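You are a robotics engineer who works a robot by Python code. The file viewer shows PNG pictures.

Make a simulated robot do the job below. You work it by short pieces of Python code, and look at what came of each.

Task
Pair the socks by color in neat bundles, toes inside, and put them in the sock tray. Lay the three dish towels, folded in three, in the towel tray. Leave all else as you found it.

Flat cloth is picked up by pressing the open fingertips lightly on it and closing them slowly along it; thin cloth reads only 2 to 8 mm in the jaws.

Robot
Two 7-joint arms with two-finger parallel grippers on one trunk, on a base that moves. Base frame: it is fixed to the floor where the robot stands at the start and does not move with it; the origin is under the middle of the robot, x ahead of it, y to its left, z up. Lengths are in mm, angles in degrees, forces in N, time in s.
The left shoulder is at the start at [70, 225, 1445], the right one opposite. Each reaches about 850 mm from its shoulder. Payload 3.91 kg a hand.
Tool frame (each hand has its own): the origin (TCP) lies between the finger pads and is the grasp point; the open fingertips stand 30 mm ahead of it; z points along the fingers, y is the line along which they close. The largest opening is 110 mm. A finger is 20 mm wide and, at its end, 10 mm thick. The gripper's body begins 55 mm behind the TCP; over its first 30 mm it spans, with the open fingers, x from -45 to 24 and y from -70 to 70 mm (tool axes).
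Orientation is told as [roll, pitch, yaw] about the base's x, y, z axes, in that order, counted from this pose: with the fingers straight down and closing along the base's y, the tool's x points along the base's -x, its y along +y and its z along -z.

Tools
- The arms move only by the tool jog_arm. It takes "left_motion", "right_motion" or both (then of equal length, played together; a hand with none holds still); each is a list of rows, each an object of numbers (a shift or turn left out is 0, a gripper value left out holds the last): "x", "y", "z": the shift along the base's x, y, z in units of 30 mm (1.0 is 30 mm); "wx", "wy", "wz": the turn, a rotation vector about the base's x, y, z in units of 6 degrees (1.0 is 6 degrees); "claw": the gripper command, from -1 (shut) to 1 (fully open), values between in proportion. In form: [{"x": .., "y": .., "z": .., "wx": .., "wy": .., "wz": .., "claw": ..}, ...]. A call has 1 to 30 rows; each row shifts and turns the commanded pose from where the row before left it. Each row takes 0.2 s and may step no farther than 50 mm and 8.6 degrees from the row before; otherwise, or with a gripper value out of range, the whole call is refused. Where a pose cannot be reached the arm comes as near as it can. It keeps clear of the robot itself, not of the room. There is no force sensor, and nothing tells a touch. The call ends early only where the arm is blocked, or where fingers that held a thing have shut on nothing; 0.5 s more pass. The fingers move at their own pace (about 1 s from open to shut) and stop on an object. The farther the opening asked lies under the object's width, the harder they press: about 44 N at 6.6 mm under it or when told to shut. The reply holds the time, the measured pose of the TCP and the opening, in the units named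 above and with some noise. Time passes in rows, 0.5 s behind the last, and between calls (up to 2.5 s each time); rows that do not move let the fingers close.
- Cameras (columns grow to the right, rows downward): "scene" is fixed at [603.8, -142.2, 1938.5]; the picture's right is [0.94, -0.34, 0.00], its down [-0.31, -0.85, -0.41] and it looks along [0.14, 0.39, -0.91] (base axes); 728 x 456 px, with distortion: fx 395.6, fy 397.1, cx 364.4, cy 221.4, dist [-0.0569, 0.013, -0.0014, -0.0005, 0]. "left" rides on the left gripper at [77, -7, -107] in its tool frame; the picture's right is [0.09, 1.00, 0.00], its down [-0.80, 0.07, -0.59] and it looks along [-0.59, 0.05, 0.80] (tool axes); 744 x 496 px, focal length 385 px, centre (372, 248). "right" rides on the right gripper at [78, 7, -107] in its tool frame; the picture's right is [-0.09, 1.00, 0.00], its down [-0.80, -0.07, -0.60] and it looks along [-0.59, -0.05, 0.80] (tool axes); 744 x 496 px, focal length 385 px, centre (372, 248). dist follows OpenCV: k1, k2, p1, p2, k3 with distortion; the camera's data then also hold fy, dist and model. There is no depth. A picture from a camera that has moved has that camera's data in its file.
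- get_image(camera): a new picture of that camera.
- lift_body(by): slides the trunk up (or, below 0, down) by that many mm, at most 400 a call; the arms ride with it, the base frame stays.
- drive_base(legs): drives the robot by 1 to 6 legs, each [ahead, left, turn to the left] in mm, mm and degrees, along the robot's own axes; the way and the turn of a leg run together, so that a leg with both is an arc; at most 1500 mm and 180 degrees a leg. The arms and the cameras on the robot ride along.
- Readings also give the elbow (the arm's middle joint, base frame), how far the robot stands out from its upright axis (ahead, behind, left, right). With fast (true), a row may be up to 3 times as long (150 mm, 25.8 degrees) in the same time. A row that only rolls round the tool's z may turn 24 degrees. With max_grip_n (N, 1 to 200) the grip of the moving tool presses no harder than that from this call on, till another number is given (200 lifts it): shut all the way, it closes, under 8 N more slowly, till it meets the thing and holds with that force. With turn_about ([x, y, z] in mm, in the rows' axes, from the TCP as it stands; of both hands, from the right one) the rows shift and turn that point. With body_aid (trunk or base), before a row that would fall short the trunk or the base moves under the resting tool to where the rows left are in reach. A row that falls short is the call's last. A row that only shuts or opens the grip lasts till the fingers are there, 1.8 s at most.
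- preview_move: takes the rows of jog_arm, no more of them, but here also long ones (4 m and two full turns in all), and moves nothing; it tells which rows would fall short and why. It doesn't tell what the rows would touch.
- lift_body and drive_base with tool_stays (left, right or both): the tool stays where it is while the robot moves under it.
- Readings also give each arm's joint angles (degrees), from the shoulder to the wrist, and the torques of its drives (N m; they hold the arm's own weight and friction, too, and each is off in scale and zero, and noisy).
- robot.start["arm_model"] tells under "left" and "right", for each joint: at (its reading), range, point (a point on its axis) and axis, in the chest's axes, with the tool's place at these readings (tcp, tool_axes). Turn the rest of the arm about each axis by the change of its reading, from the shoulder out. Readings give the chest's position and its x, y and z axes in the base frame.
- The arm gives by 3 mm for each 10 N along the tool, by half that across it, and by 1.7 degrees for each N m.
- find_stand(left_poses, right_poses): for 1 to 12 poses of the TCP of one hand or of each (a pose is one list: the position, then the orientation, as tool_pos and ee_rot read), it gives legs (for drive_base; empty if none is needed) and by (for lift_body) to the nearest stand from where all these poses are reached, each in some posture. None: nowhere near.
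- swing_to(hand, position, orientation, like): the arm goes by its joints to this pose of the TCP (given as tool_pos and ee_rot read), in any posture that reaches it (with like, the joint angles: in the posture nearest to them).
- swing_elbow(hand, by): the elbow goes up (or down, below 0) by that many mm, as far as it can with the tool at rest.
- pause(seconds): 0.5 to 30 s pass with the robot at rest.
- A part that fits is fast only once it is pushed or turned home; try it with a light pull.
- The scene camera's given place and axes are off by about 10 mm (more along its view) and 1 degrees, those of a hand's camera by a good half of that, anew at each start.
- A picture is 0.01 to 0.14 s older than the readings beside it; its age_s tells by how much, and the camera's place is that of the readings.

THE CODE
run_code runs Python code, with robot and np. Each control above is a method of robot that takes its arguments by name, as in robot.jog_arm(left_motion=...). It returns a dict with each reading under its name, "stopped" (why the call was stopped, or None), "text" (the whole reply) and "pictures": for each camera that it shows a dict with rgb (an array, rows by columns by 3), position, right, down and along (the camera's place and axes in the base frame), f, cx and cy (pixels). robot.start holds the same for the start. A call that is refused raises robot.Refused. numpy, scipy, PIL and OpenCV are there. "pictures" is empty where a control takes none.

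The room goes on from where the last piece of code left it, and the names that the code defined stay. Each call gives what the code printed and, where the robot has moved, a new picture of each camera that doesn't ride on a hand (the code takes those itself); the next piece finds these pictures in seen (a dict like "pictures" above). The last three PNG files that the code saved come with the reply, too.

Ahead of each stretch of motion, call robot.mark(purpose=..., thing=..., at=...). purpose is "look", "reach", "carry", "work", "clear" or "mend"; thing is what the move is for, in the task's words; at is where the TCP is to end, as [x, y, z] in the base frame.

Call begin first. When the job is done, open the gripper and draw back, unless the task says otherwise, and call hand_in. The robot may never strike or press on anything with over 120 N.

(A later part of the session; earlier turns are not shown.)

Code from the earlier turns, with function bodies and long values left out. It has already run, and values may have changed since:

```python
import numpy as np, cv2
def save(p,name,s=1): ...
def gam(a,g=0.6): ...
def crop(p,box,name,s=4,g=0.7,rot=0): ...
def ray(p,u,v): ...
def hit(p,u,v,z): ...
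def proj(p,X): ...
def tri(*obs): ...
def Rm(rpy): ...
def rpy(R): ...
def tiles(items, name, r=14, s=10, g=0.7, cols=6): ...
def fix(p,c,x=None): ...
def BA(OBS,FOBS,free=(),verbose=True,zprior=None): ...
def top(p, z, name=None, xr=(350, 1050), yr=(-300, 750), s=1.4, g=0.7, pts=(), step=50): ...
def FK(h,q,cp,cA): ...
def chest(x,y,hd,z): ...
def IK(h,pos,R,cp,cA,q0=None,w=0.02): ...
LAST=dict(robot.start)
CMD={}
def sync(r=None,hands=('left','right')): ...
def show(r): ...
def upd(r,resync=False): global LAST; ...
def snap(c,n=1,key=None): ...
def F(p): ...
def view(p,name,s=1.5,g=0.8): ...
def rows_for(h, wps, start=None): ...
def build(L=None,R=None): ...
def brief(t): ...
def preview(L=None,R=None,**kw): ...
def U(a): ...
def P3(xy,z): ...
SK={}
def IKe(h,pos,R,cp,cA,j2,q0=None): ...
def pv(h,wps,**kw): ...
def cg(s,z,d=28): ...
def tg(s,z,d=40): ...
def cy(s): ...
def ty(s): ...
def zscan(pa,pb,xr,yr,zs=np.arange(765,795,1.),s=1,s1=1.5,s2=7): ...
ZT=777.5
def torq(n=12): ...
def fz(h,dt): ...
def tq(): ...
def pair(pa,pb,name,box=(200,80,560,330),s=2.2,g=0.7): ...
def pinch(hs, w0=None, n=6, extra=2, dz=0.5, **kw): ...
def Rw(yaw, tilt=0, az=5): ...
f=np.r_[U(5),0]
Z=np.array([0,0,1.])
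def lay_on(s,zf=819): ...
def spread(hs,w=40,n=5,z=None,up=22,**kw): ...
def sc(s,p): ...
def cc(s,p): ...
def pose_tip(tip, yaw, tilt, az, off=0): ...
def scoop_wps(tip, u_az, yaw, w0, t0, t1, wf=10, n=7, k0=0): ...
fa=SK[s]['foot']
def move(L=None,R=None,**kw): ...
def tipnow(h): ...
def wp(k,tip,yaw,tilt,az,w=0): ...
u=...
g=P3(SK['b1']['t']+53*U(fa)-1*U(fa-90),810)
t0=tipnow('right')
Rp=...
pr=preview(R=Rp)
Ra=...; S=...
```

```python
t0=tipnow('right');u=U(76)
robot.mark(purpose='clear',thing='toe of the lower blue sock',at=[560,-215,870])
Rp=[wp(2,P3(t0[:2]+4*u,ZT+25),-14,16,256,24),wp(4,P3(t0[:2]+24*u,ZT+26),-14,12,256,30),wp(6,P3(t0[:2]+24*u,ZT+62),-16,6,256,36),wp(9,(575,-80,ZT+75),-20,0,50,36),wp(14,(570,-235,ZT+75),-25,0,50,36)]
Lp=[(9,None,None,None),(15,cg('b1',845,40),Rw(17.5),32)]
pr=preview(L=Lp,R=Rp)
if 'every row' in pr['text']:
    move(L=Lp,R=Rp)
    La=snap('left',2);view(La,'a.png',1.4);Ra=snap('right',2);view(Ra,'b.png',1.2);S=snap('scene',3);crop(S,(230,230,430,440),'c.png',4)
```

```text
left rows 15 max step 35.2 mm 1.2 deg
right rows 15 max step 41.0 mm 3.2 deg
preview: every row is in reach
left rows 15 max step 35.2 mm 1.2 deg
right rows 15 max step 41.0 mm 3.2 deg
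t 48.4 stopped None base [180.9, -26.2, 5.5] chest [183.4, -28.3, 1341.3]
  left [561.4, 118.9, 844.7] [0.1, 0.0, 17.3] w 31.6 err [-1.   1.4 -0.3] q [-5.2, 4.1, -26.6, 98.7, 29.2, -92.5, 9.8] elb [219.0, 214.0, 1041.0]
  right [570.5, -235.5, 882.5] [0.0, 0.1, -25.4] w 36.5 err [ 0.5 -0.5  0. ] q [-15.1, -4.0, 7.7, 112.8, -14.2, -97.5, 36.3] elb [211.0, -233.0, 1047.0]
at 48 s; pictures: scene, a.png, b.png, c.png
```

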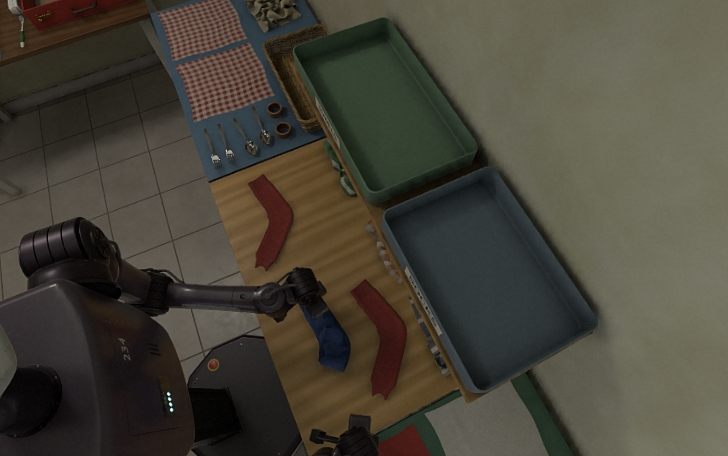

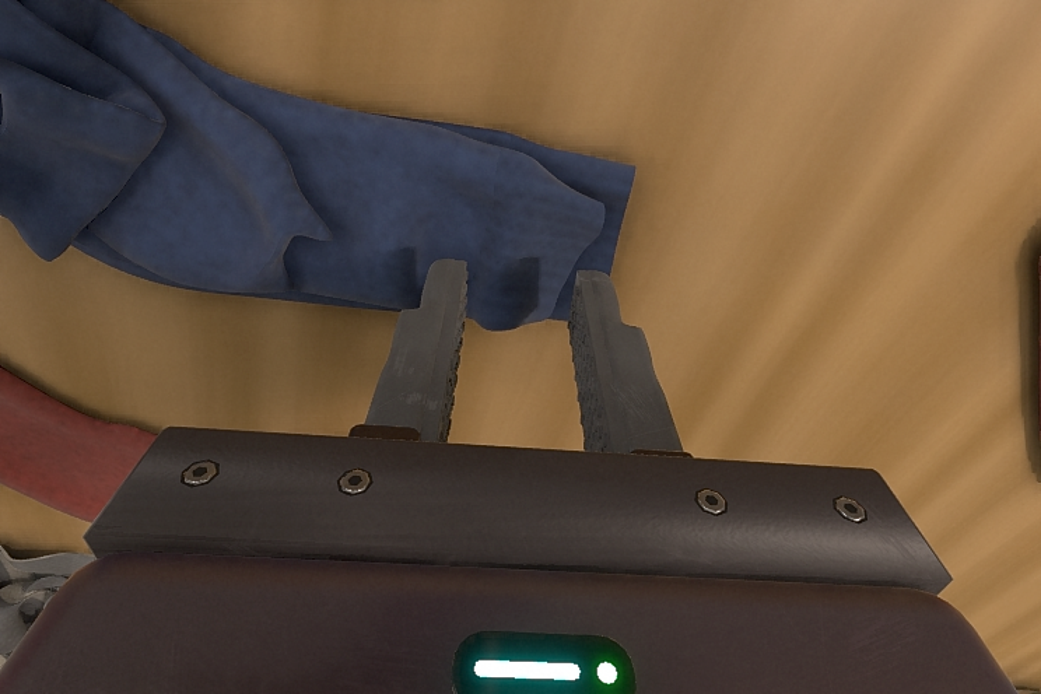

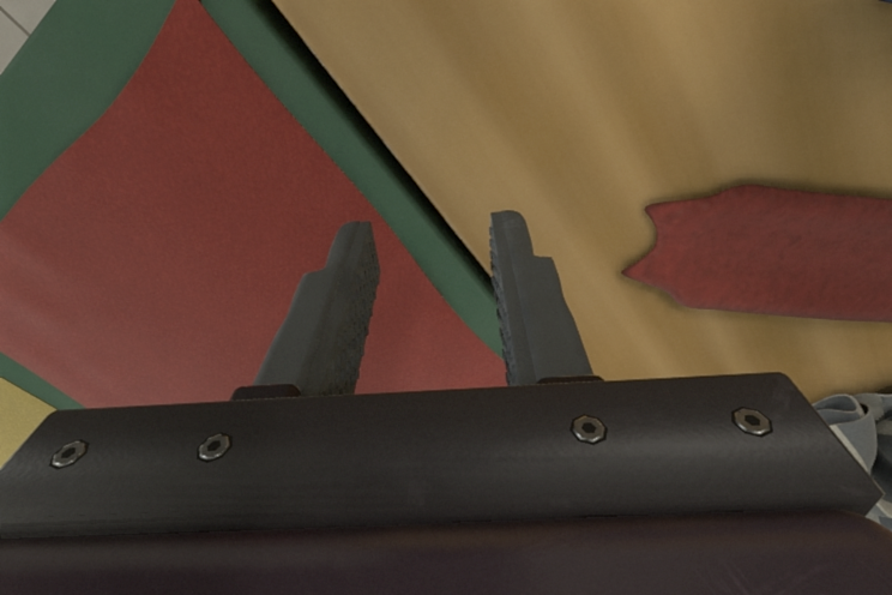

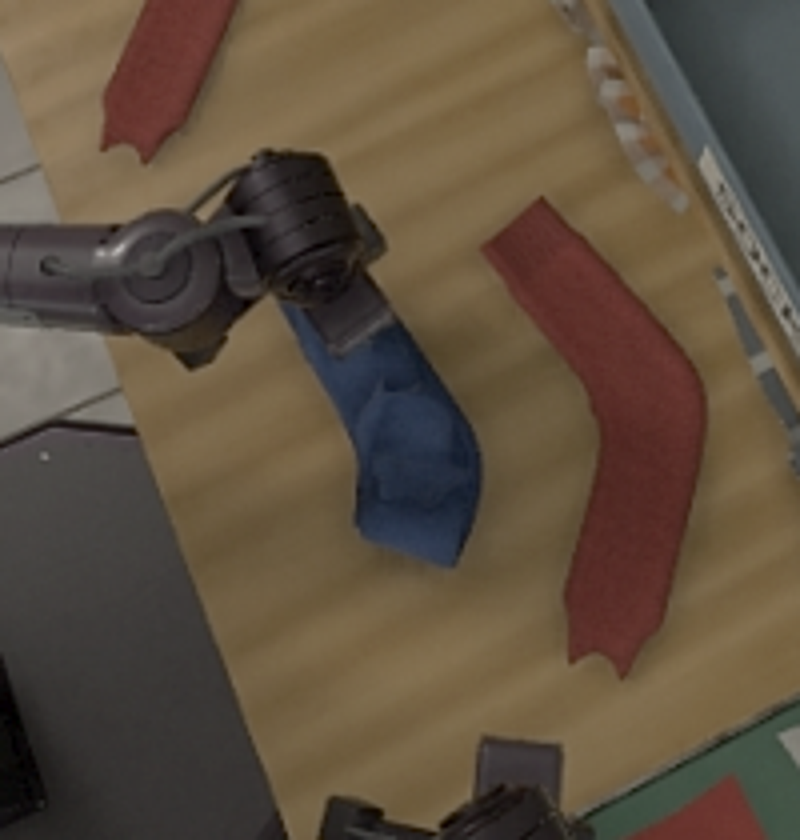

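```python
for n,(u,v,z) in dict(lowa=(635,167,782),top1=(604,205,788),top2=(575,270,787),top3=(550,318,787),pleat=(500,325,795),toe1=(332,238,792),toe2=(287,290,792),hem1=(165,122,803),hem2=(52,262,803)).items(): q=hit(F(La),u/1.4,v/1.4,z);print(n,cc('b1',q),q.round())
top(F(S),795,'b.png',xr=(480,700),yr=(-130,170),s=4,step=20)
sync()
la=SK['b1']['leg']
g=cg('b1',814.5,39)+np.r_[2*U(la-90),0]
robot.mark(purpose='reach',thing='cuff of the upper blue sock',at=list(g))
move(L=[(2,g+10*Z,None,32),(4,g,None,32)])
pinch({'left':-13*U(la)},n=5)
if LAST['stopped']: sync(hands=['left'])
view(snap('left',2),'a.png',1.2)
```

```text
lowa (np.float64(3.5), np.float64(-31.2)) [522. 143. 782.]
top1 (np.float64(12.3), np.float64(-20.1)) [535. 138. 788.]
top2 (np.float64(18.0), np.float64(4.6)) [560. 140. 787.]
top3 (np.float64(24.3), np.float64(25.3)) [582. 140. 787.]
pleat (np.float64(42.8), np.float64(24.6)) [587. 122. 795.]
toe1 (np.float64(99.6), np.float64(-2.8)) [578.  60. 792.]
toe2 (np.float64(117.5), np.float64(18.3)) [603.  49. 792.]
hem1 (np.float64(136.4), np.float64(-38.3)) [555.  14. 803.]
hem2 (np.float64(183.9), np.float64(7.5)) [613. -18. 803.]
left rows 4 max step 10.7 mm 0.0 deg
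t 49.5 stopped None base [180.9, -26.2, 5.5] chest [183.5, -28.5, 1341.4]
  left [564.7, 118.4, 815.1] [0.1, 0.0, 17.3] w 31.6 err [ 0.7 -0.6  0.6] q [-5.3, 1.1, -24.1, 93.0, 27.8, -87.3, 8.4] elb [220.0, 199.0, 1041.0]
  right [570.5, -235.6, 882.5] [0.0, 0.1, -25.4] w 36.5 err [ 0.  -0.1  0. ] q [-15.1, -4.0, 7.7, 112.8, -14.2, -97.5, 36.3] elb [211.0, -233.0, 1047.0]
t 51.5 stopped None base [180.9, -26.2, 5.5] chest [183.5, -28.5, 1341.3]
  left [568.1, 106.5, 815.6] [-0.1, -0.2, 17.2] w 4.1 err [ 0.2 -0.1  0.6] q [-4.4, 0.7, -25.8, 92.0, 28.3, -87.1, 9.5] elb [225.0, 197.0, 1041.0]
  right [570.6, -235.5, 882.4] [0.0, 0.1, -25.4] w 36.5 err [ 0.1  0.  -0.1] q [-15.1, -4.0, 7.7, 112.8, -14.2, -97.5, 36.3] elb [211.0, -233.0, 1047.0]
at 52 s; pictures: scene, b.png, a.png
```

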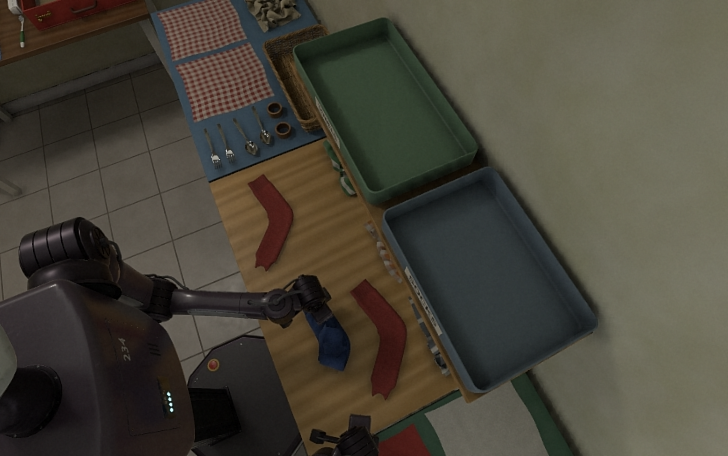

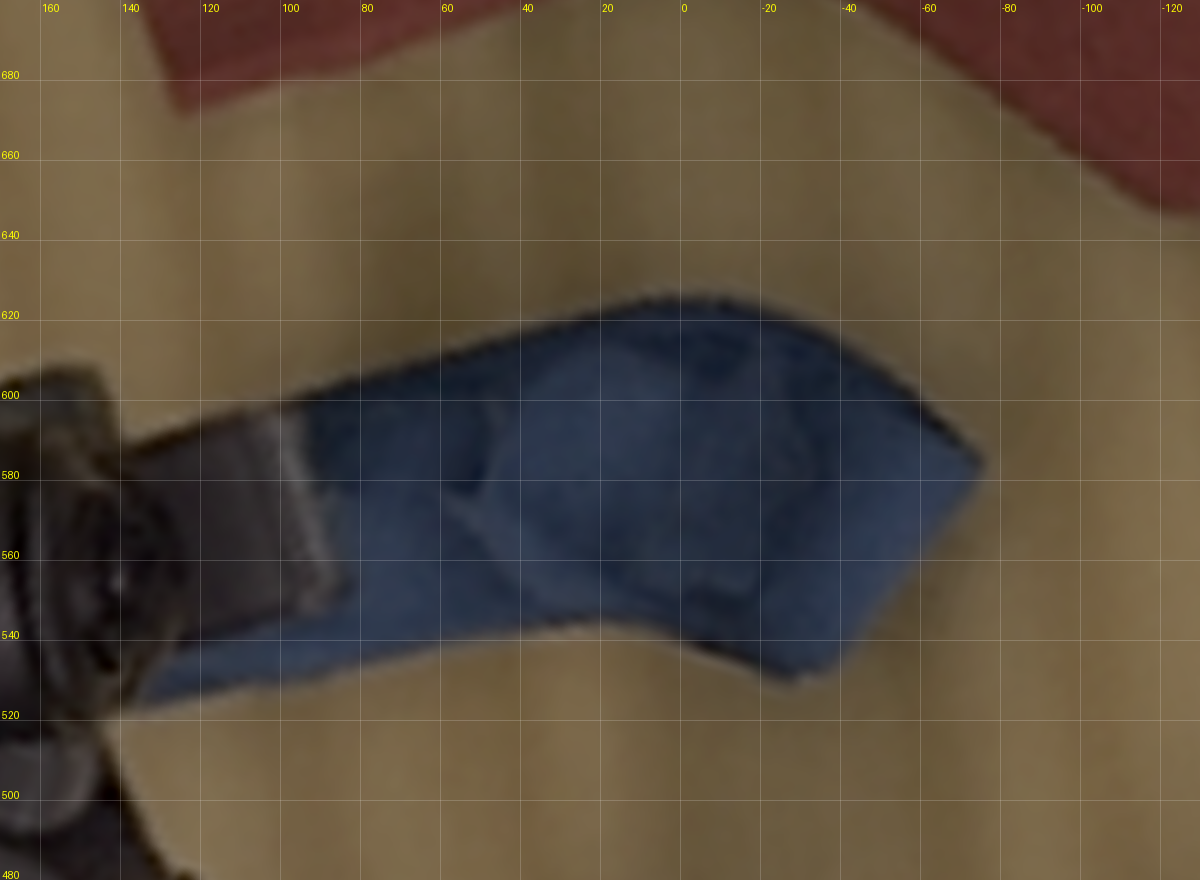

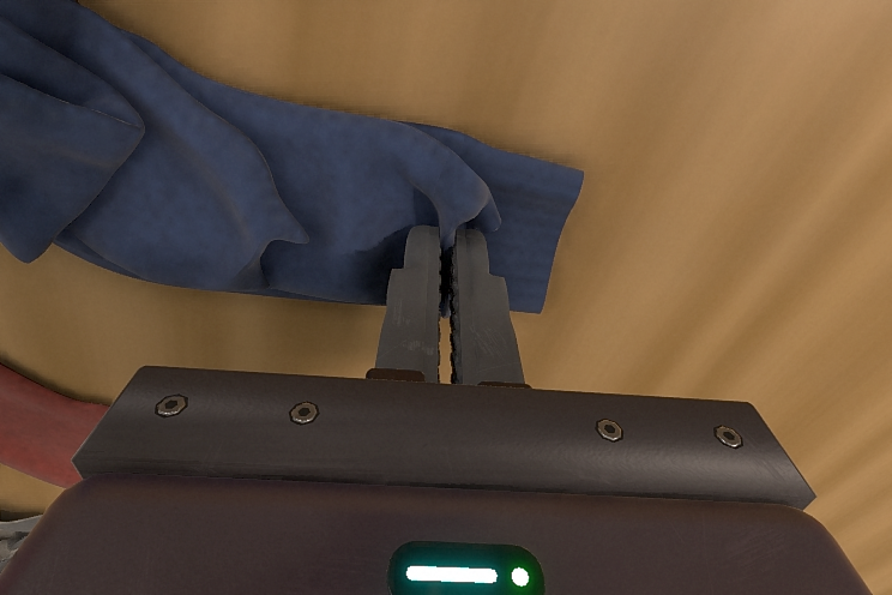

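```python
t0=tipnow('left')
robot.mark(purpose='work',thing='fold the cuff of the blue socks over the toes',at=[578,-25,835])
for tl in(17,12,6):
    Lp=[wp(2,P3(t0[:2]-7*U(la),ZT+36),15,0,85),wp(4,P3(t0[:2]-33*U(104),ZT+64),9,tl*.15,85),wp(6,(582,35,ZT+72),2,tl*.45,85),wp(8,(581,-3,ZT+55),-5,tl*.85,85),wp(10,(578,-19,ZT+30),-8,tl,85)]
    pr=preview(L=Lp)
    if 'every row' in pr['text']:
        print(tl);move(L=Lp)
        La=snap('left',2);view(La,'a.png',1.4);S=snap('scene',3);crop(S,(230,230,430,440),'c.png',4);break
```

```text
left rows 10 max step 23.8 mm 5.3 deg
preview: every row is in reach
17
left rows 10 max step 23.8 mm 5.3 deg
t 54.1 stopped None base [180.9, -26.2, 5.5] chest [184.0, -29.0, 1341.4]
  left [577.8, -28.6, 836.5] [16.9, 0.9, -7.7] w 4.1 err [ 0.6 -0.9  0.3] q [18.1, -2.7, -60.8, 73.9, 22.0, -98.5, 23.0] elb [334.0, 180.0, 1061.0]
  right [570.9, -235.1, 882.6] [0.0, 0.1, -25.4] w 36.5 err [0.4 0.4 0.1] q [-15.1, -4.0, 7.5, 112.9, -14.2, -97.5, 36.4] elb [211.0, -233.0, 1047.0]
at 54 s; pictures: scene, a.png, c.png
```

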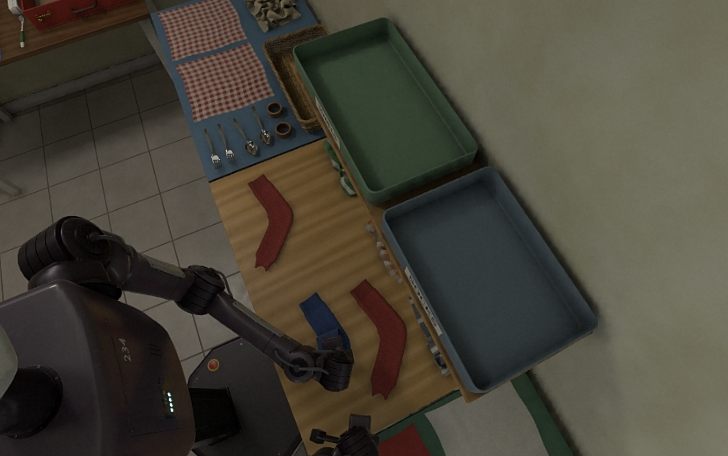

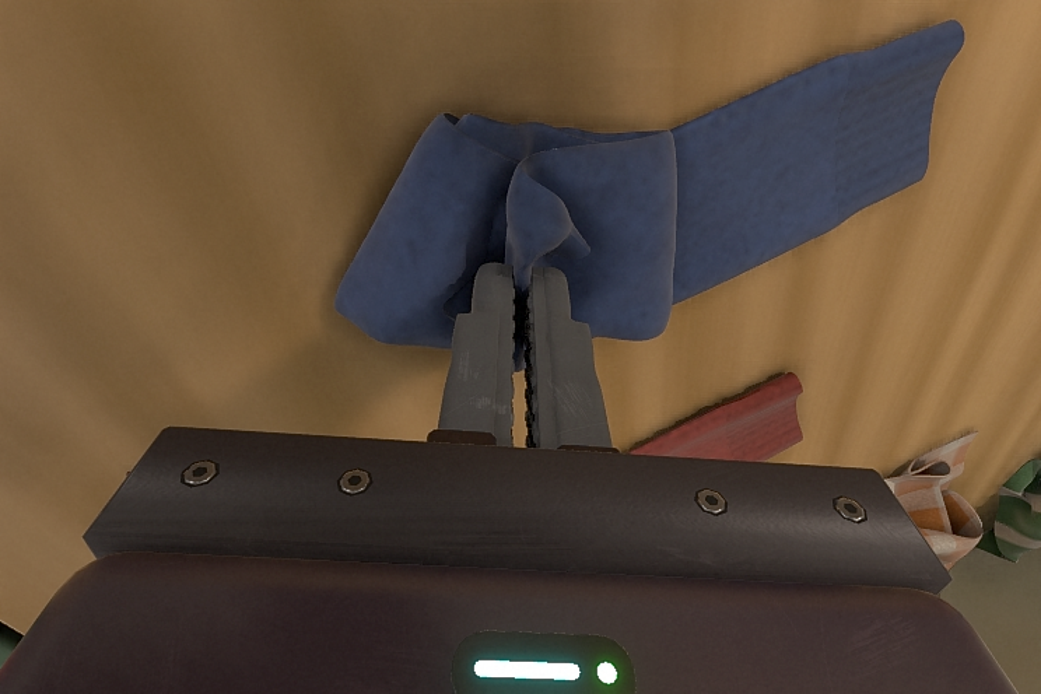

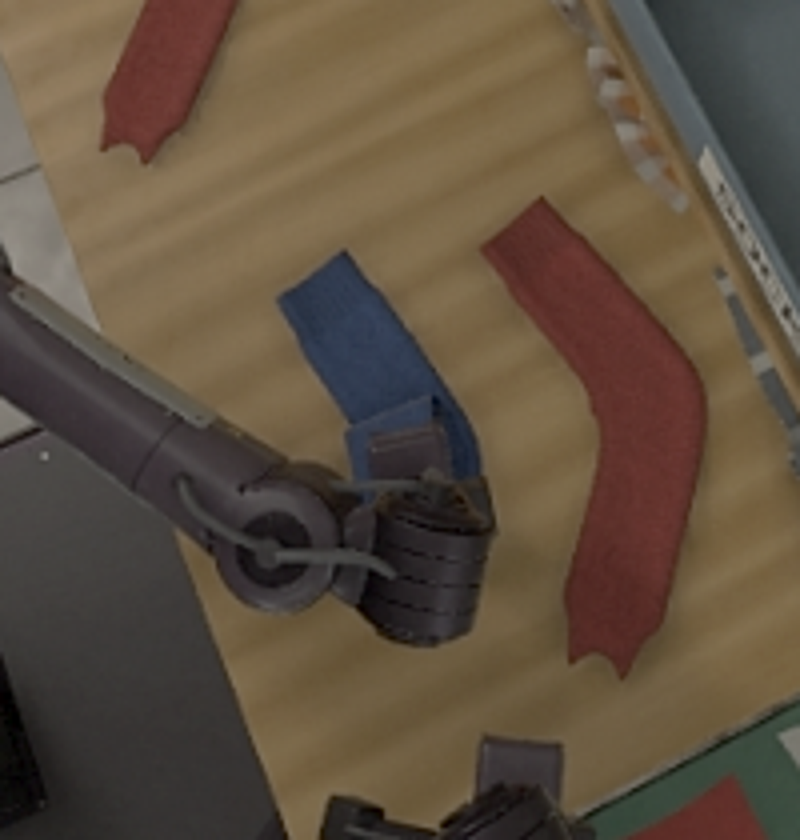

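```python
t0=tipnow('left');u=U(262)
robot.mark(purpose='clear',thing='cuff of the upper blue sock',at=list(cg('b1',840,32)))
Lp=[wp(2,P3(t0[:2]+3*u,ZT+32),-8,9,85,22),wp(5,P3(t0[:2]+40*u,ZT+31),-8,-2,85,26),wp(7,P3(t0[:2]+42*u,ZT+68),-4,0,85,32),wp(10,(575,30,ZT+75),8,0,85,32),wp(14,cg('b1',ZT+35,33),17.5,0,85,32)]
pr=preview(L=Lp)
if 'every row' in pr['text']:
    move(L=Lp)
    La=snap('left',2);view(La,'a.png',1.4);S=snap('scene',3);top(F(S),800,'b.png',xr=(480,700),yr=(-130,170),s=4,step=20)
```

```text
left rows 14 max step 37.8 mm 4.5 deg
preview: every row is in reach
left rows 14 max step 37.8 mm 4.5 deg
t 57.7 stopped None base [180.9, -26.2, 5.5] chest [183.5, -28.2, 1341.1]
  left [560.4, 124.3, 842.2] [0.1, 0.0, 17.6] w 31.9 err [ 0.1  0.2 -0.3] q [-6.6, 3.7, -23.2, 99.4, 19.0, -91.9, 16.8] elb [211.9, 212.0, 1041.0]
  right [571.0, -234.5, 882.8] [0.0, 0.1, -25.4] w 36.5 err [0.5 1.  0.3] q [-15.0, -4.0, 7.5, 112.8, -14.1, -97.6, 36.4] elb [211.0, -233.0, 1047.0]
at 58 s; pictures: scene, a.png, b.png
```

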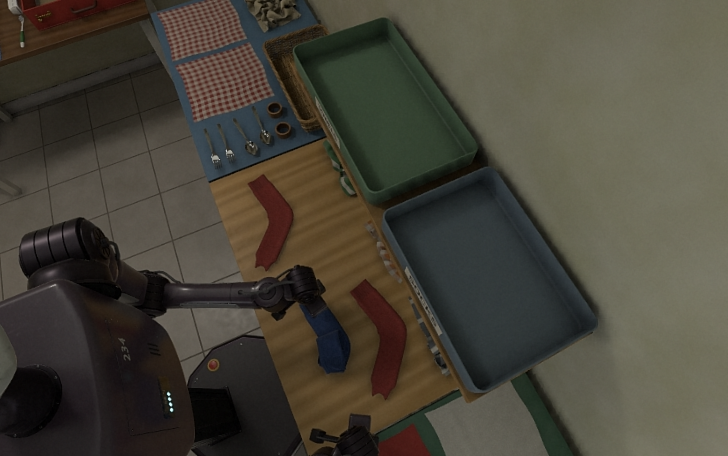

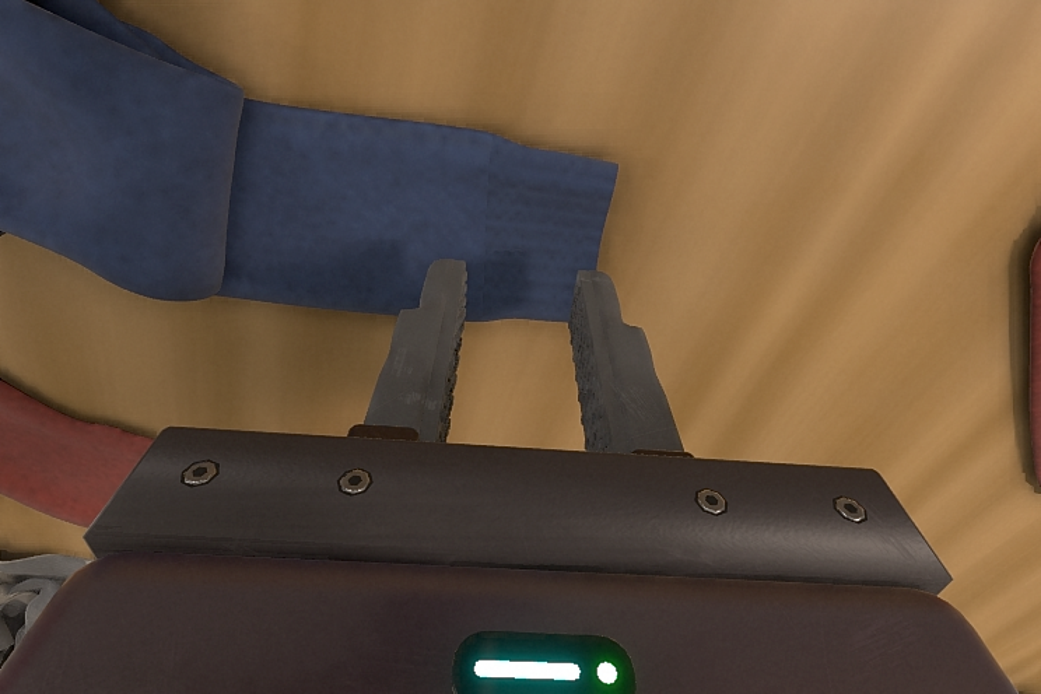

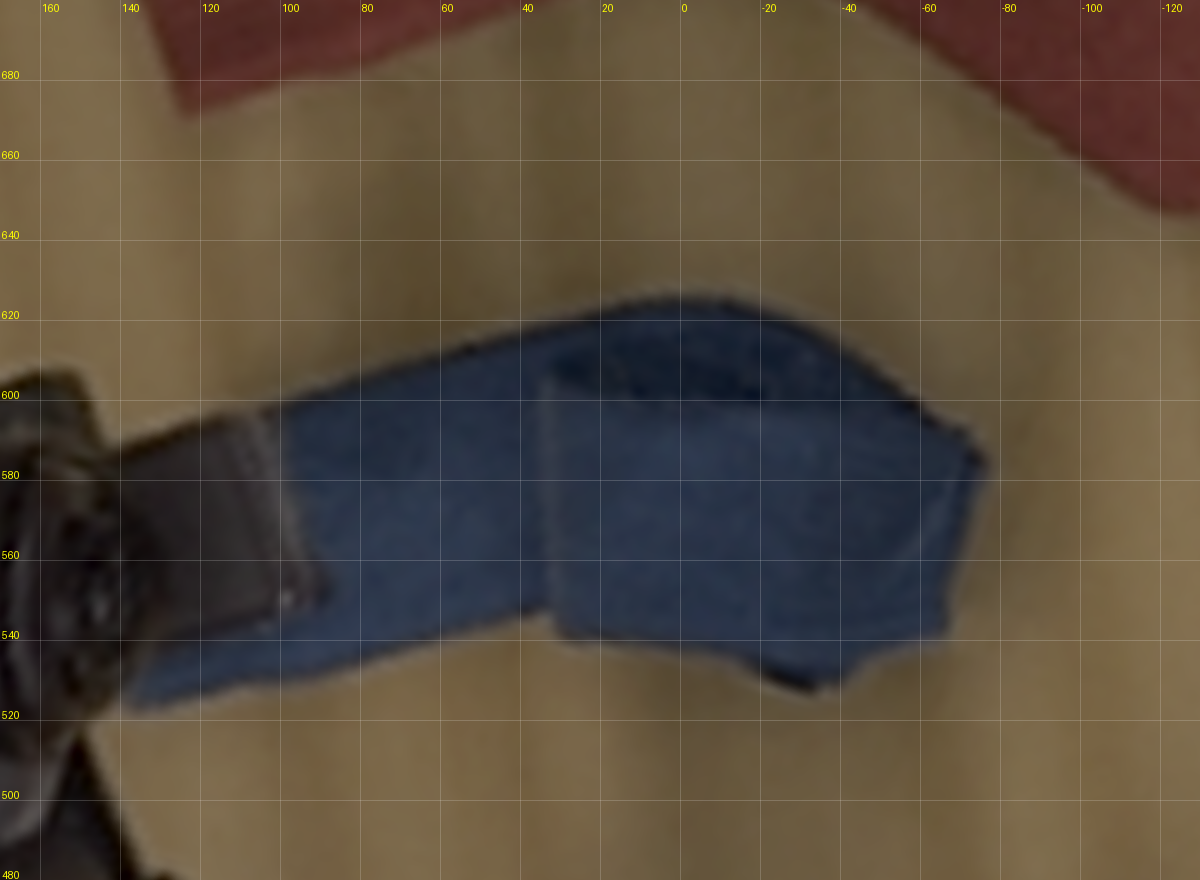

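```python
g=cg('b1',810,31)
robot.mark(purpose='reach',thing='cuff of the lower blue sock',at=list(g))
move(L=[(2,g+10*Z,None,32),(4,g,None,32)])
pinch({'left':-13*U(la)},n=5)
if LAST['stopped']: sync(hands=['left'])
view(snap('left',2),'b.png',1.0)
if LAST['left_width']>2 and LAST['left_width']<9:
    t0=tipnow('left')
    robot.mark(purpose='work',thing='fold the cuff of the blue socks over the toes',at=[586,-22,842])
    Lp=[wp(2,P3(t0[:2]-7*U(la),ZT+34),15,0,85),wp(4,P3(t0[:2]-35*U(105),ZT+66),10,2,85),wp(6,(584,37,ZT+76),4,8,85),wp(8,(587,1,ZT+60),-2,14,85),wp(10,(586,-15,ZT+36),-4,17,85)]
    pr=preview(L=Lp)
    if 'every row' in pr['text']:
        move(L=Lp)
        La=snap('left',2);view(La,'a.png',1.4)
```

```text
left rows 4 max step 11.7 mm 0.0 deg
t 58.7 stopped None base [180.9, -26.2, 5.5] chest [182.7, -28.5, 1341.2]
  left [560.2, 125.6, 812.4] [0.2, -0.1, 17.6] w 31.9 err [ 0.5 -0.4  2.4] q [-6.9, 2.0, -21.6, 94.3, 18.2, -86.9, 15.8] elb [212.0, 204.0, 1041.0]
  right [570.4, -234.7, 882.9] [0.0, 0.1, -25.4] w 36.5 err [-0.1  0.8  0.4] q [-15.0, -4.0, 7.5, 112.8, -14.1, -97.6, 36.4] elb [211.0, -233.0, 1047.0]
t 60.7 stopped None base [180.9, -26.2, 5.5] chest [183.0, -28.4, 1341.0]
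  left [564.3, 113.7, 812.5] [-0.1, -0.2, 17.6] w 3.2 err [0.7 0.1 2. ] q [-5.9, 1.5, -23.1, 93.3, 18.7, -86.8, 16.8] elb [217.0, 201.0, 1041.0]
  right [570.8, -234.6, 882.8] [0.0, 0.1, -25.4] w 36.5 err [0.3 0.9 0.3] q [-15.0, -4.0, 7.5, 112.8, -14.1, -97.6, 36.4] elb [211.0, -233.0, 1047.0]
left rows 10 max step 24.6 mm 4.7 deg
preview: every row is in reach
left rows 10 max step 24.6 mm 4.7 deg
t 63.3 stopped None base [180.9, -26.2, 5.5] chest [184.0, -29.0, 1341.1]
  left [586.2, -24.5, 842.6] [17.0, -0.3, -4.0] w 3.2 err [ 1.  -0.8  0.4] q [18.3, -2.4, -58.0, 74.7, 14.5, -99.1, 31.6] elb [336.0, 182.0, 1061.0]
  right [570.9, -235.1, 882.7] [0.0, 0.1, -25.4] w 36.5 err [0.4 0.4 0.2] q [-15.1, -4.0, 7.5, 112.9, -14.2, -97.6, 36.4] elb [211.0, -233.0, 1047.0]
at 63 s; pictures: scene, b.png, a.png
```

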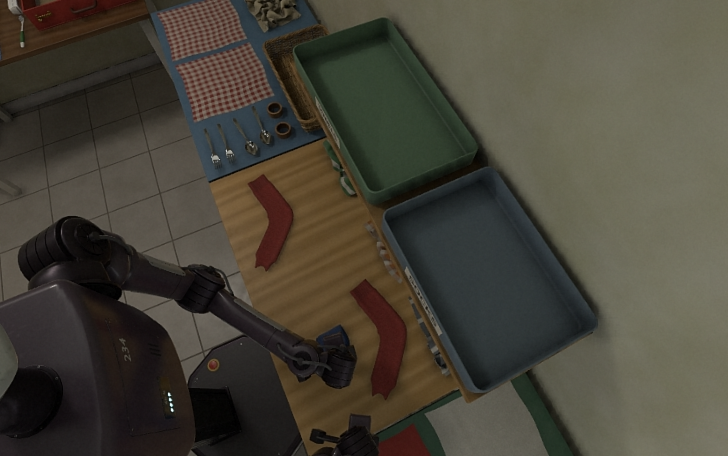

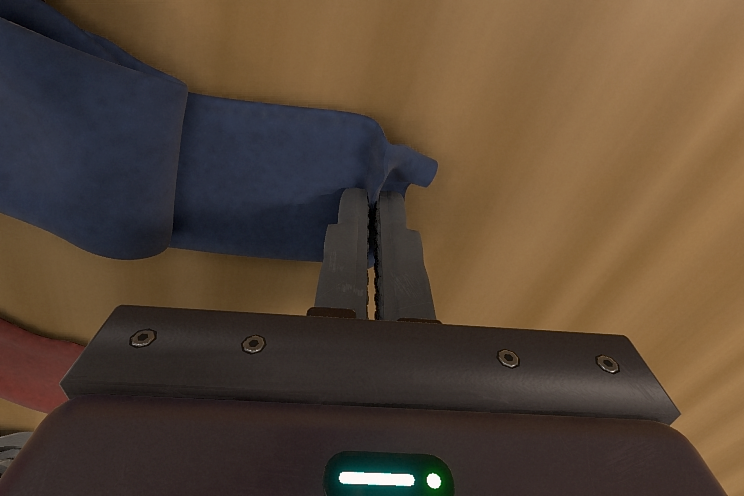

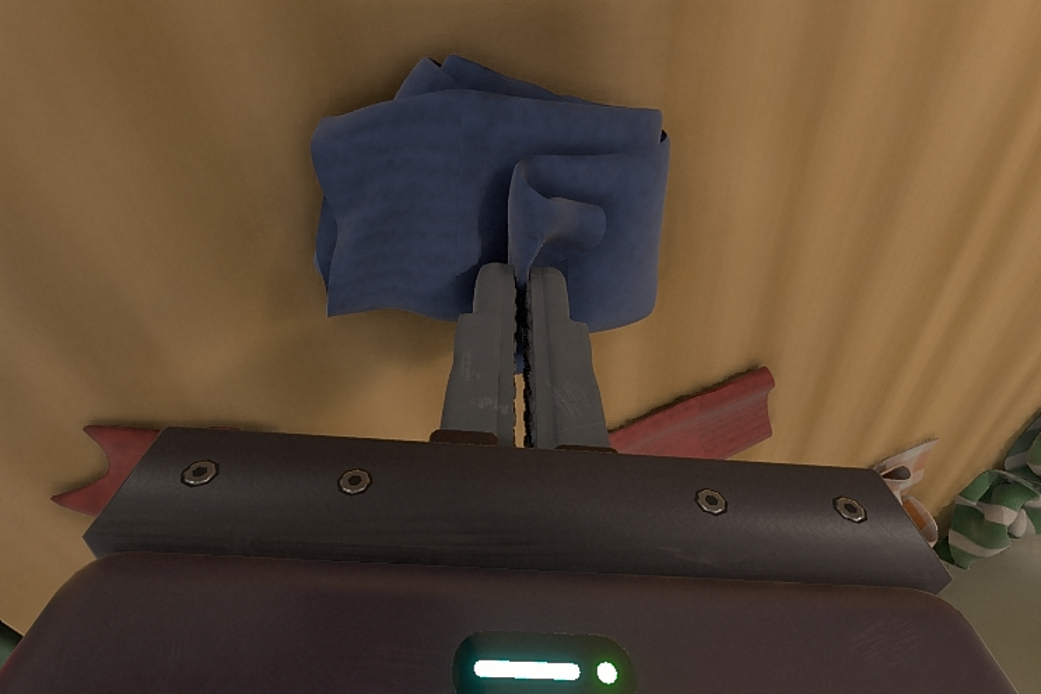

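```python
t0=tipnow('left');u=U(266)
robot.mark(purpose='clear',thing='blue sock bundle',at=list(cg('r2',830)))
Lp=[wp(2,P3(t0[:2]+3*u,ZT+37),-4,9,85,22),wp(5,P3(t0[:2]+40*u,ZT+35),-4,-2,85,26),wp(7,P3(t0[:2]+42*u,ZT+72),0,0,85,34),wp(11,(640,55,ZT+70),12,0,85,34),(15,cg('r2',835),cy('r2'),34)]
Rp=[(9,None,None,None),(15,tg('r2',835),ty('r2'),34)]
pr=preview(L=Lp,R=Rp)
if 'every row' in pr['text']:
    move(L=Lp,R=Rp)
    La=snap('left',2);view(La,'a.png',1.4);Ra=snap('right',2);view(Ra,'c.png',1.4);S=snap('scene',3);top(F(S),800,'b.png',xr=(480,700),yr=(-130,170),s=4,step=20)
```

```text
left rows 15 max step 41.6 mm 4.5 deg
right rows 15 max step 35.1 mm 2.5 deg
preview: every row is in reach
left rows 15 max step 41.6 mm 4.5 deg
right rows 15 max step 35.1 mm 2.5 deg
t 67.5 stopped None base [180.9, -26.2, 5.5] chest [185.6, -28.1, 1341.7]
  left [713.4, 112.5, 834.7] [-0.2, -0.1, 21.6] w 33.9 err [ 0.9 -0.5 -0.3] q [20.9, -6.3, -15.0, 64.4, 4.6, -85.8, 28.0] elb [357.0, 175.0, 1071.0]
  right [677.8, -137.4, 835.0] [0.0, -0.4, -36.3] w 33.3 err [0.4 0.4 0. ] q [7.0, -0.8, -9.5, 83.0, -3.7, -89.7, 54.9] elb [326.0, -233.0, 1047.0]
at 67 s; pictures: scene, a.png, c.png, b.png
```

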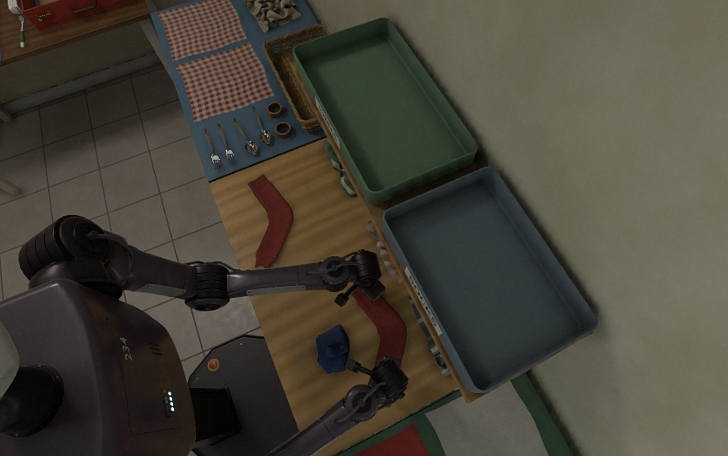

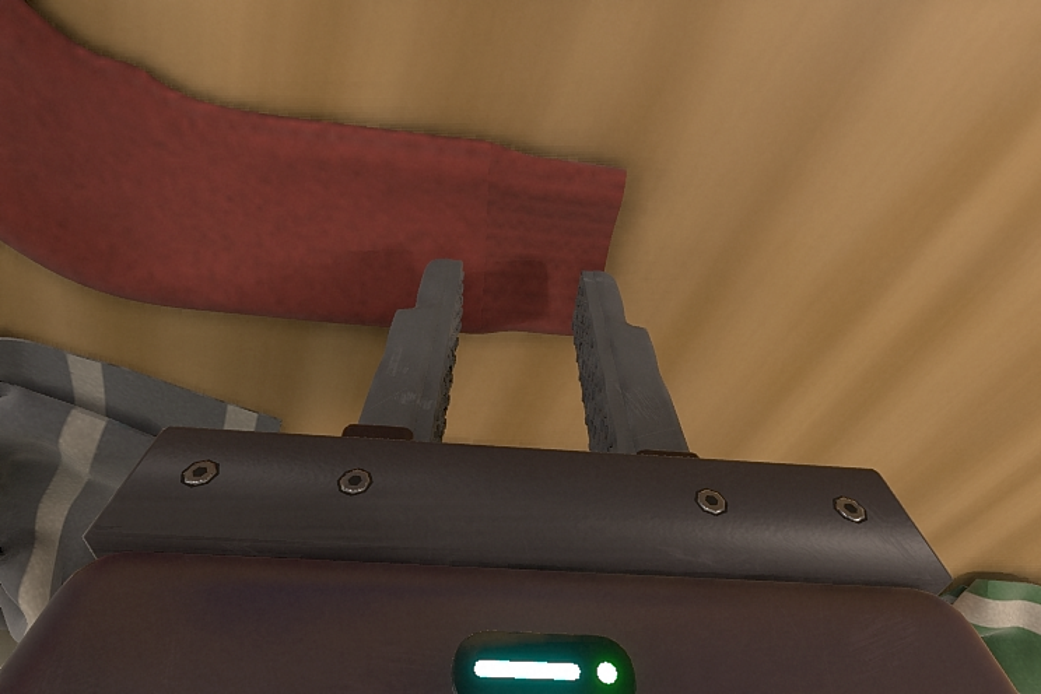

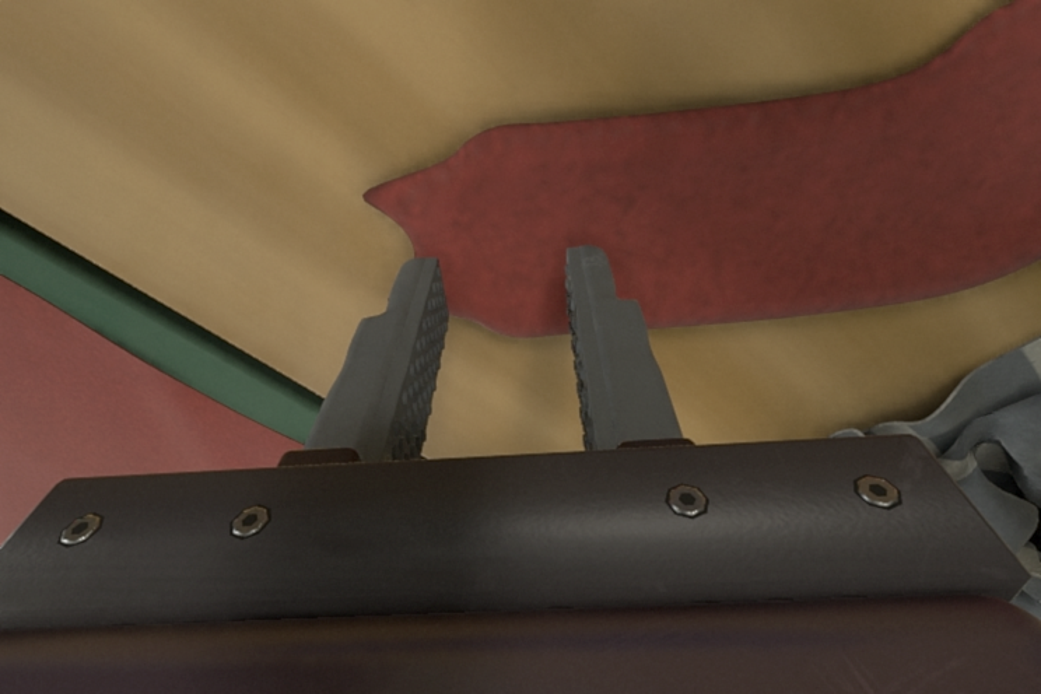

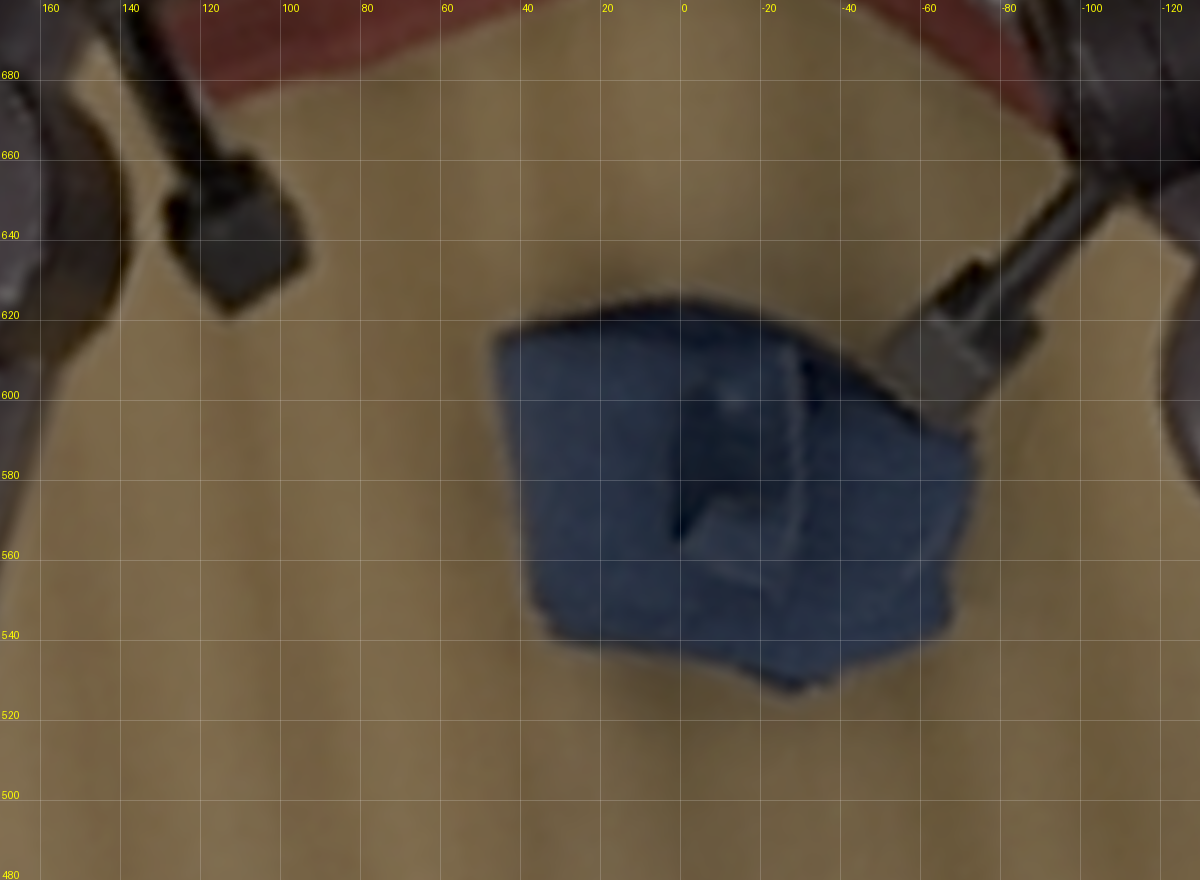

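```python
robot.mark(purpose='reach',thing='red sock',at=list(cg('r2',810)))
move(L=[(2,cg('r2',818,27),None,34),(4,cg('r2',810,27),None,34)],R=[(2,tg('r2',818,39),None,34),(4,tg('r2',810,39),None,34)])
pinch({'left':-14*U(SK['r2']['leg']),'right':14*U(SK['r2']['foot'])},n=5)
if LAST['stopped']: sync()
pair(snap('left',2),snap('right',2),'c.png',box=(160,40,600,330),s=1.5)
pl,prr=CMD['left'][0],CMD['right'][0]
Lp=[(3,pl-12*f+35*Z,Rw(21,3),0),(8,pl-38*f+124*Z,Rw(19.6,12),0)]
Rp=[(3,prr-13*f+35*Z,Rw(-37,3),0),(8,prr-44*f+124*Z,Rw(-38,12),0)]
pr=preview(L=Lp,R=Rp)
if 'every row' in pr['text'] and 2<LAST['left_width']<9 and 2<LAST['right_width']<9:
    robot.mark(purpose='carry',thing='red sock',at=list(cg('r1',817,41)))
    move(L=Lp,R=Rp)
    L4=snap('left',2,'tw_l3');R4=snap('right',2,'tw_r3');view(L4,'a.png',1.2);view(R4,'b.png',1.2)
```

```text
left rows 4 max step 8.9 mm 0.0 deg
right rows 4 max step 8.9 mm 0.0 deg
t 68.7 stopped None base [180.9, -26.2, 5.5] chest [183.9, -28.3, 1341.9]
  left [713.5, 113.6, 812.4] [-0.2, -0.2, 21.6] w 33.9 err [ 1.3 -0.4  2.4] q [21.9, -6.7, -14.4, 59.2, 4.4, -81.7, 27.9] elb [362.0, 174.0, 1073.0]
  right [676.9, -137.7, 811.9] [0.1, -0.5, -36.3] w 33.3 err [0.1 0.9 1.9] q [7.5, -0.7, -9.8, 78.7, -3.4, -85.7, 54.7] elb [328.0, -234.0, 1047.0]
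t 71.2 stopped None base [180.9, -26.2, 5.4] chest [184.5, -28.2, 1341.7]
  left [718.4, 100.1, 812.5] [0.1, -0.3, 21.4] w 3.2 err [ 1.1 -0.8  2. ] q [23.4, -7.7, -15.9, 56.9, 5.1, -81.1, 28.7] elb [369.0, 169.0, 1077.0]
  right [685.7, -126.7, 811.9] [0.0, -0.3, -36.4] w 2.0 err [0.6 0.6 1.4] q [9.7, -1.4, -10.8, 76.1, -2.7, -85.5, 55.3] elb [339.0, -229.0, 1050.0]
left rows 8 max step 21.9 mm 2.2 deg
right rows 8 max step 22.3 mm 2.2 deg
preview: every row is in reach
at 71 s; pictures: scene, c.png
```

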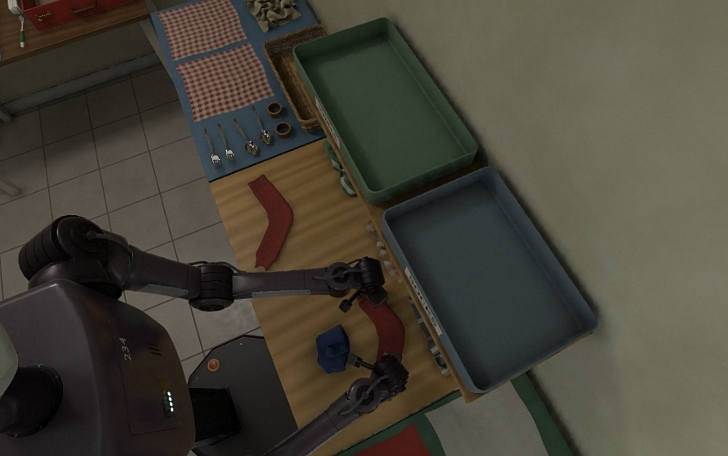

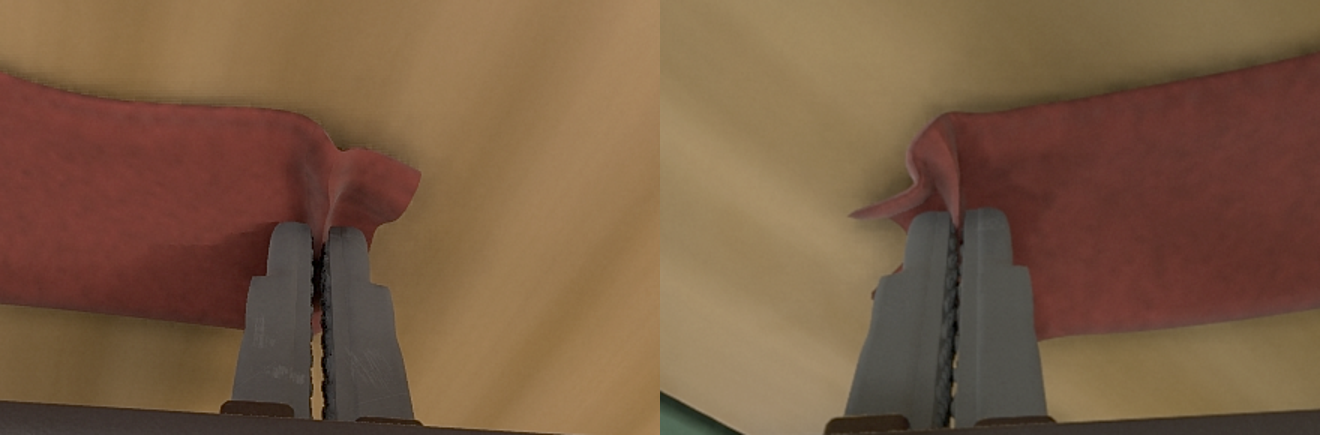

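```python
robot.mark(purpose='carry',thing='red sock',at=list(cg('r1',817,41)))
move(L=Lp,R=Rp)
L4=snap('left',2,'tw_l3');R4=snap('right',2,'tw_r3');view(L4,'a.png',1.2);view(R4,'b.png',1.2)
```

```text
left rows 8 max step 21.9 mm 2.2 deg
right rows 8 max step 22.3 mm 2.2 deg
t 73.2 stopped None base [180.9, -26.2, 5.5] chest [184.4, -28.3, 1341.7]
  left [679.3, 96.6, 934.5] [-3.1, -11.4, 20.3] w 3.2 err [-0.1 -1.   0. ] q [10.8, 1.1, -25.2, 95.2, 8.6, -93.7, 31.4] elb [303.0, 206.0, 1050.0]
  right [640.9, -130.5, 934.6] [8.0, -9.1, -38.7] w 2.0 err [-0.4  0.6  0.1] q [-3.6, 5.2, -16.2, 110.9, 0.5, -94.4, 59.7] elb [273.0, -268.0, 1042.0]
at 73 s; pictures: scene, a.png, b.png
```

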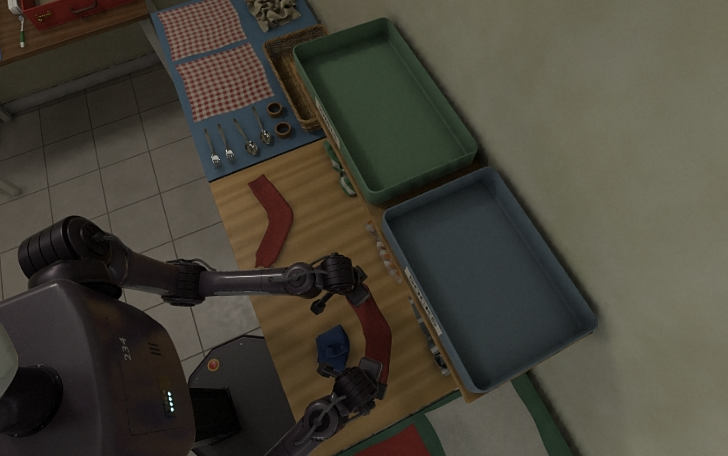

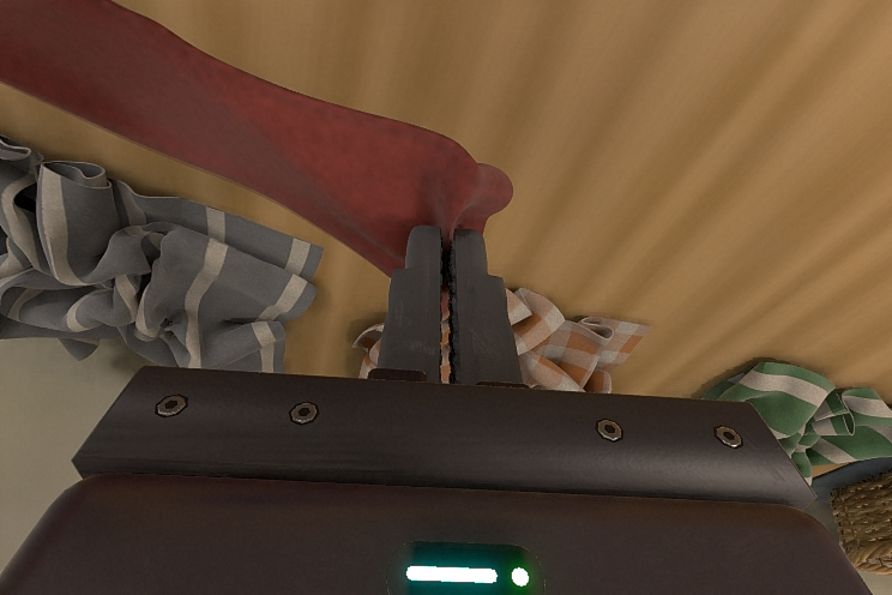

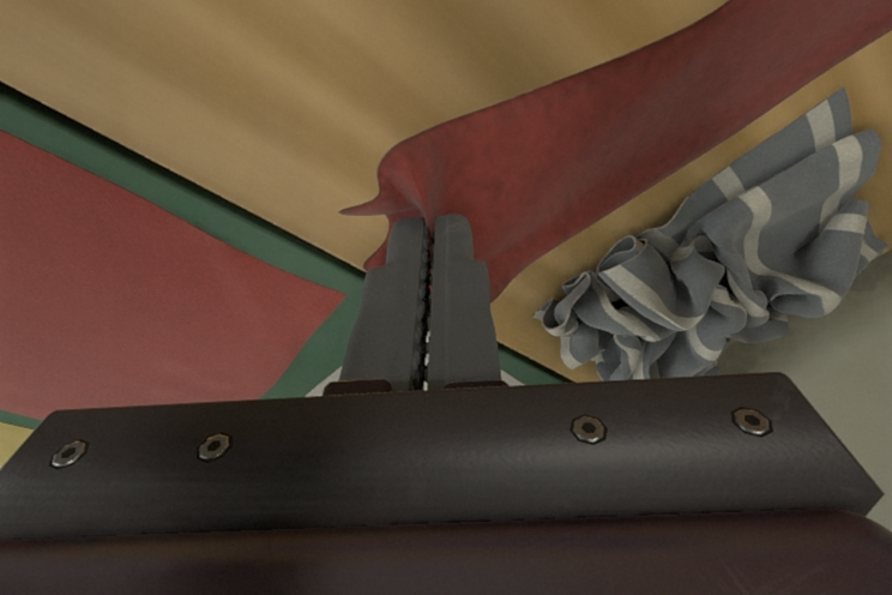

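```python
r=upd(robot.drive_base(legs=[[-35,432,0]]),True)
L5=snap('left',2,'tw_l4');R5=snap('right',2,'tw_r4');view(L5,'a.png',1.2);view(R5,'b.png',1.2)
def lay_on(s,zf=817):
    n=np.r_[U(SK[s]['a']-90),0];out={}
    for h,g,yw in(('L',cg(s,zf,41),SK[s]['leg']-90),('R',tg(s,zf,53),SK[s]['foot']-90)):
        out[h]=[(4,g+45*n+94*Z,Rw(yw,10),0),(7,g+18*n+57*Z,Rw(yw,6),0),(9,g+4*n+24*Z,Rw(yw,2),0),(11,g,Rw(yw,0),0)]
    return out
w=lay_on('r1');pr=preview(**w)
if 'every row' in pr['text']:
    move(**w)
    pair(snap('left',2),snap('right',2),'c.png',box=(0,0,744,330),s=1.2)
```

```text
t 76.5 stopped None base [110.7, 393.7, 5.1] chest [111.2, 395.1, 1341.7]
  left [607.0, 519.3, 934.3] [-3.1, -11.4, 20.2] w 3.2 err [0. 0. 0.] q [10.8, 1.1, -25.1, 95.1, 8.6, -93.7, 31.3] elb [231.0, 629.0, 1051.0]
  right [567.5, 292.1, 934.5] [8.0, -9.1, -38.8] w 2.0 err [0. 0. 0.] q [-3.6, 5.2, -16.2, 110.9, 0.5, -94.4, 59.7] elb [200.0, 155.0, 1042.0]
left rows 11 max step 18.5 mm 2.1 deg
right rows 11 max step 18.5 mm 2.1 deg
preview: every row is in reach
left rows 11 max step 18.5 mm 2.1 deg
right rows 11 max step 18.5 mm 2.1 deg
t 79.5 stopped None base [110.7, 393.7, 5.1] chest [110.5, 394.8, 1341.7]
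  left [513.8, 549.4, 817.2] [0.0, -0.4, 19.6] w 3.2 err [-0.2 -0.8  0.2] q [-3.1, 1.0, -18.7, 91.2, 7.2, -87.5, 26.0] elb [160.0, 624.0, 1041.0]
  right [473.8, 322.0, 816.9] [0.3, -0.1, -38.4] w 2.0 err [-0.6 -0.6 -0.1] q [-12.2, 5.1, -22.8, 100.5, 3.0, -86.8, 63.9] elb [154.0, 154.0, 1045.0]
at 80 s; pictures: scene, a.png, b.png, c.png
```

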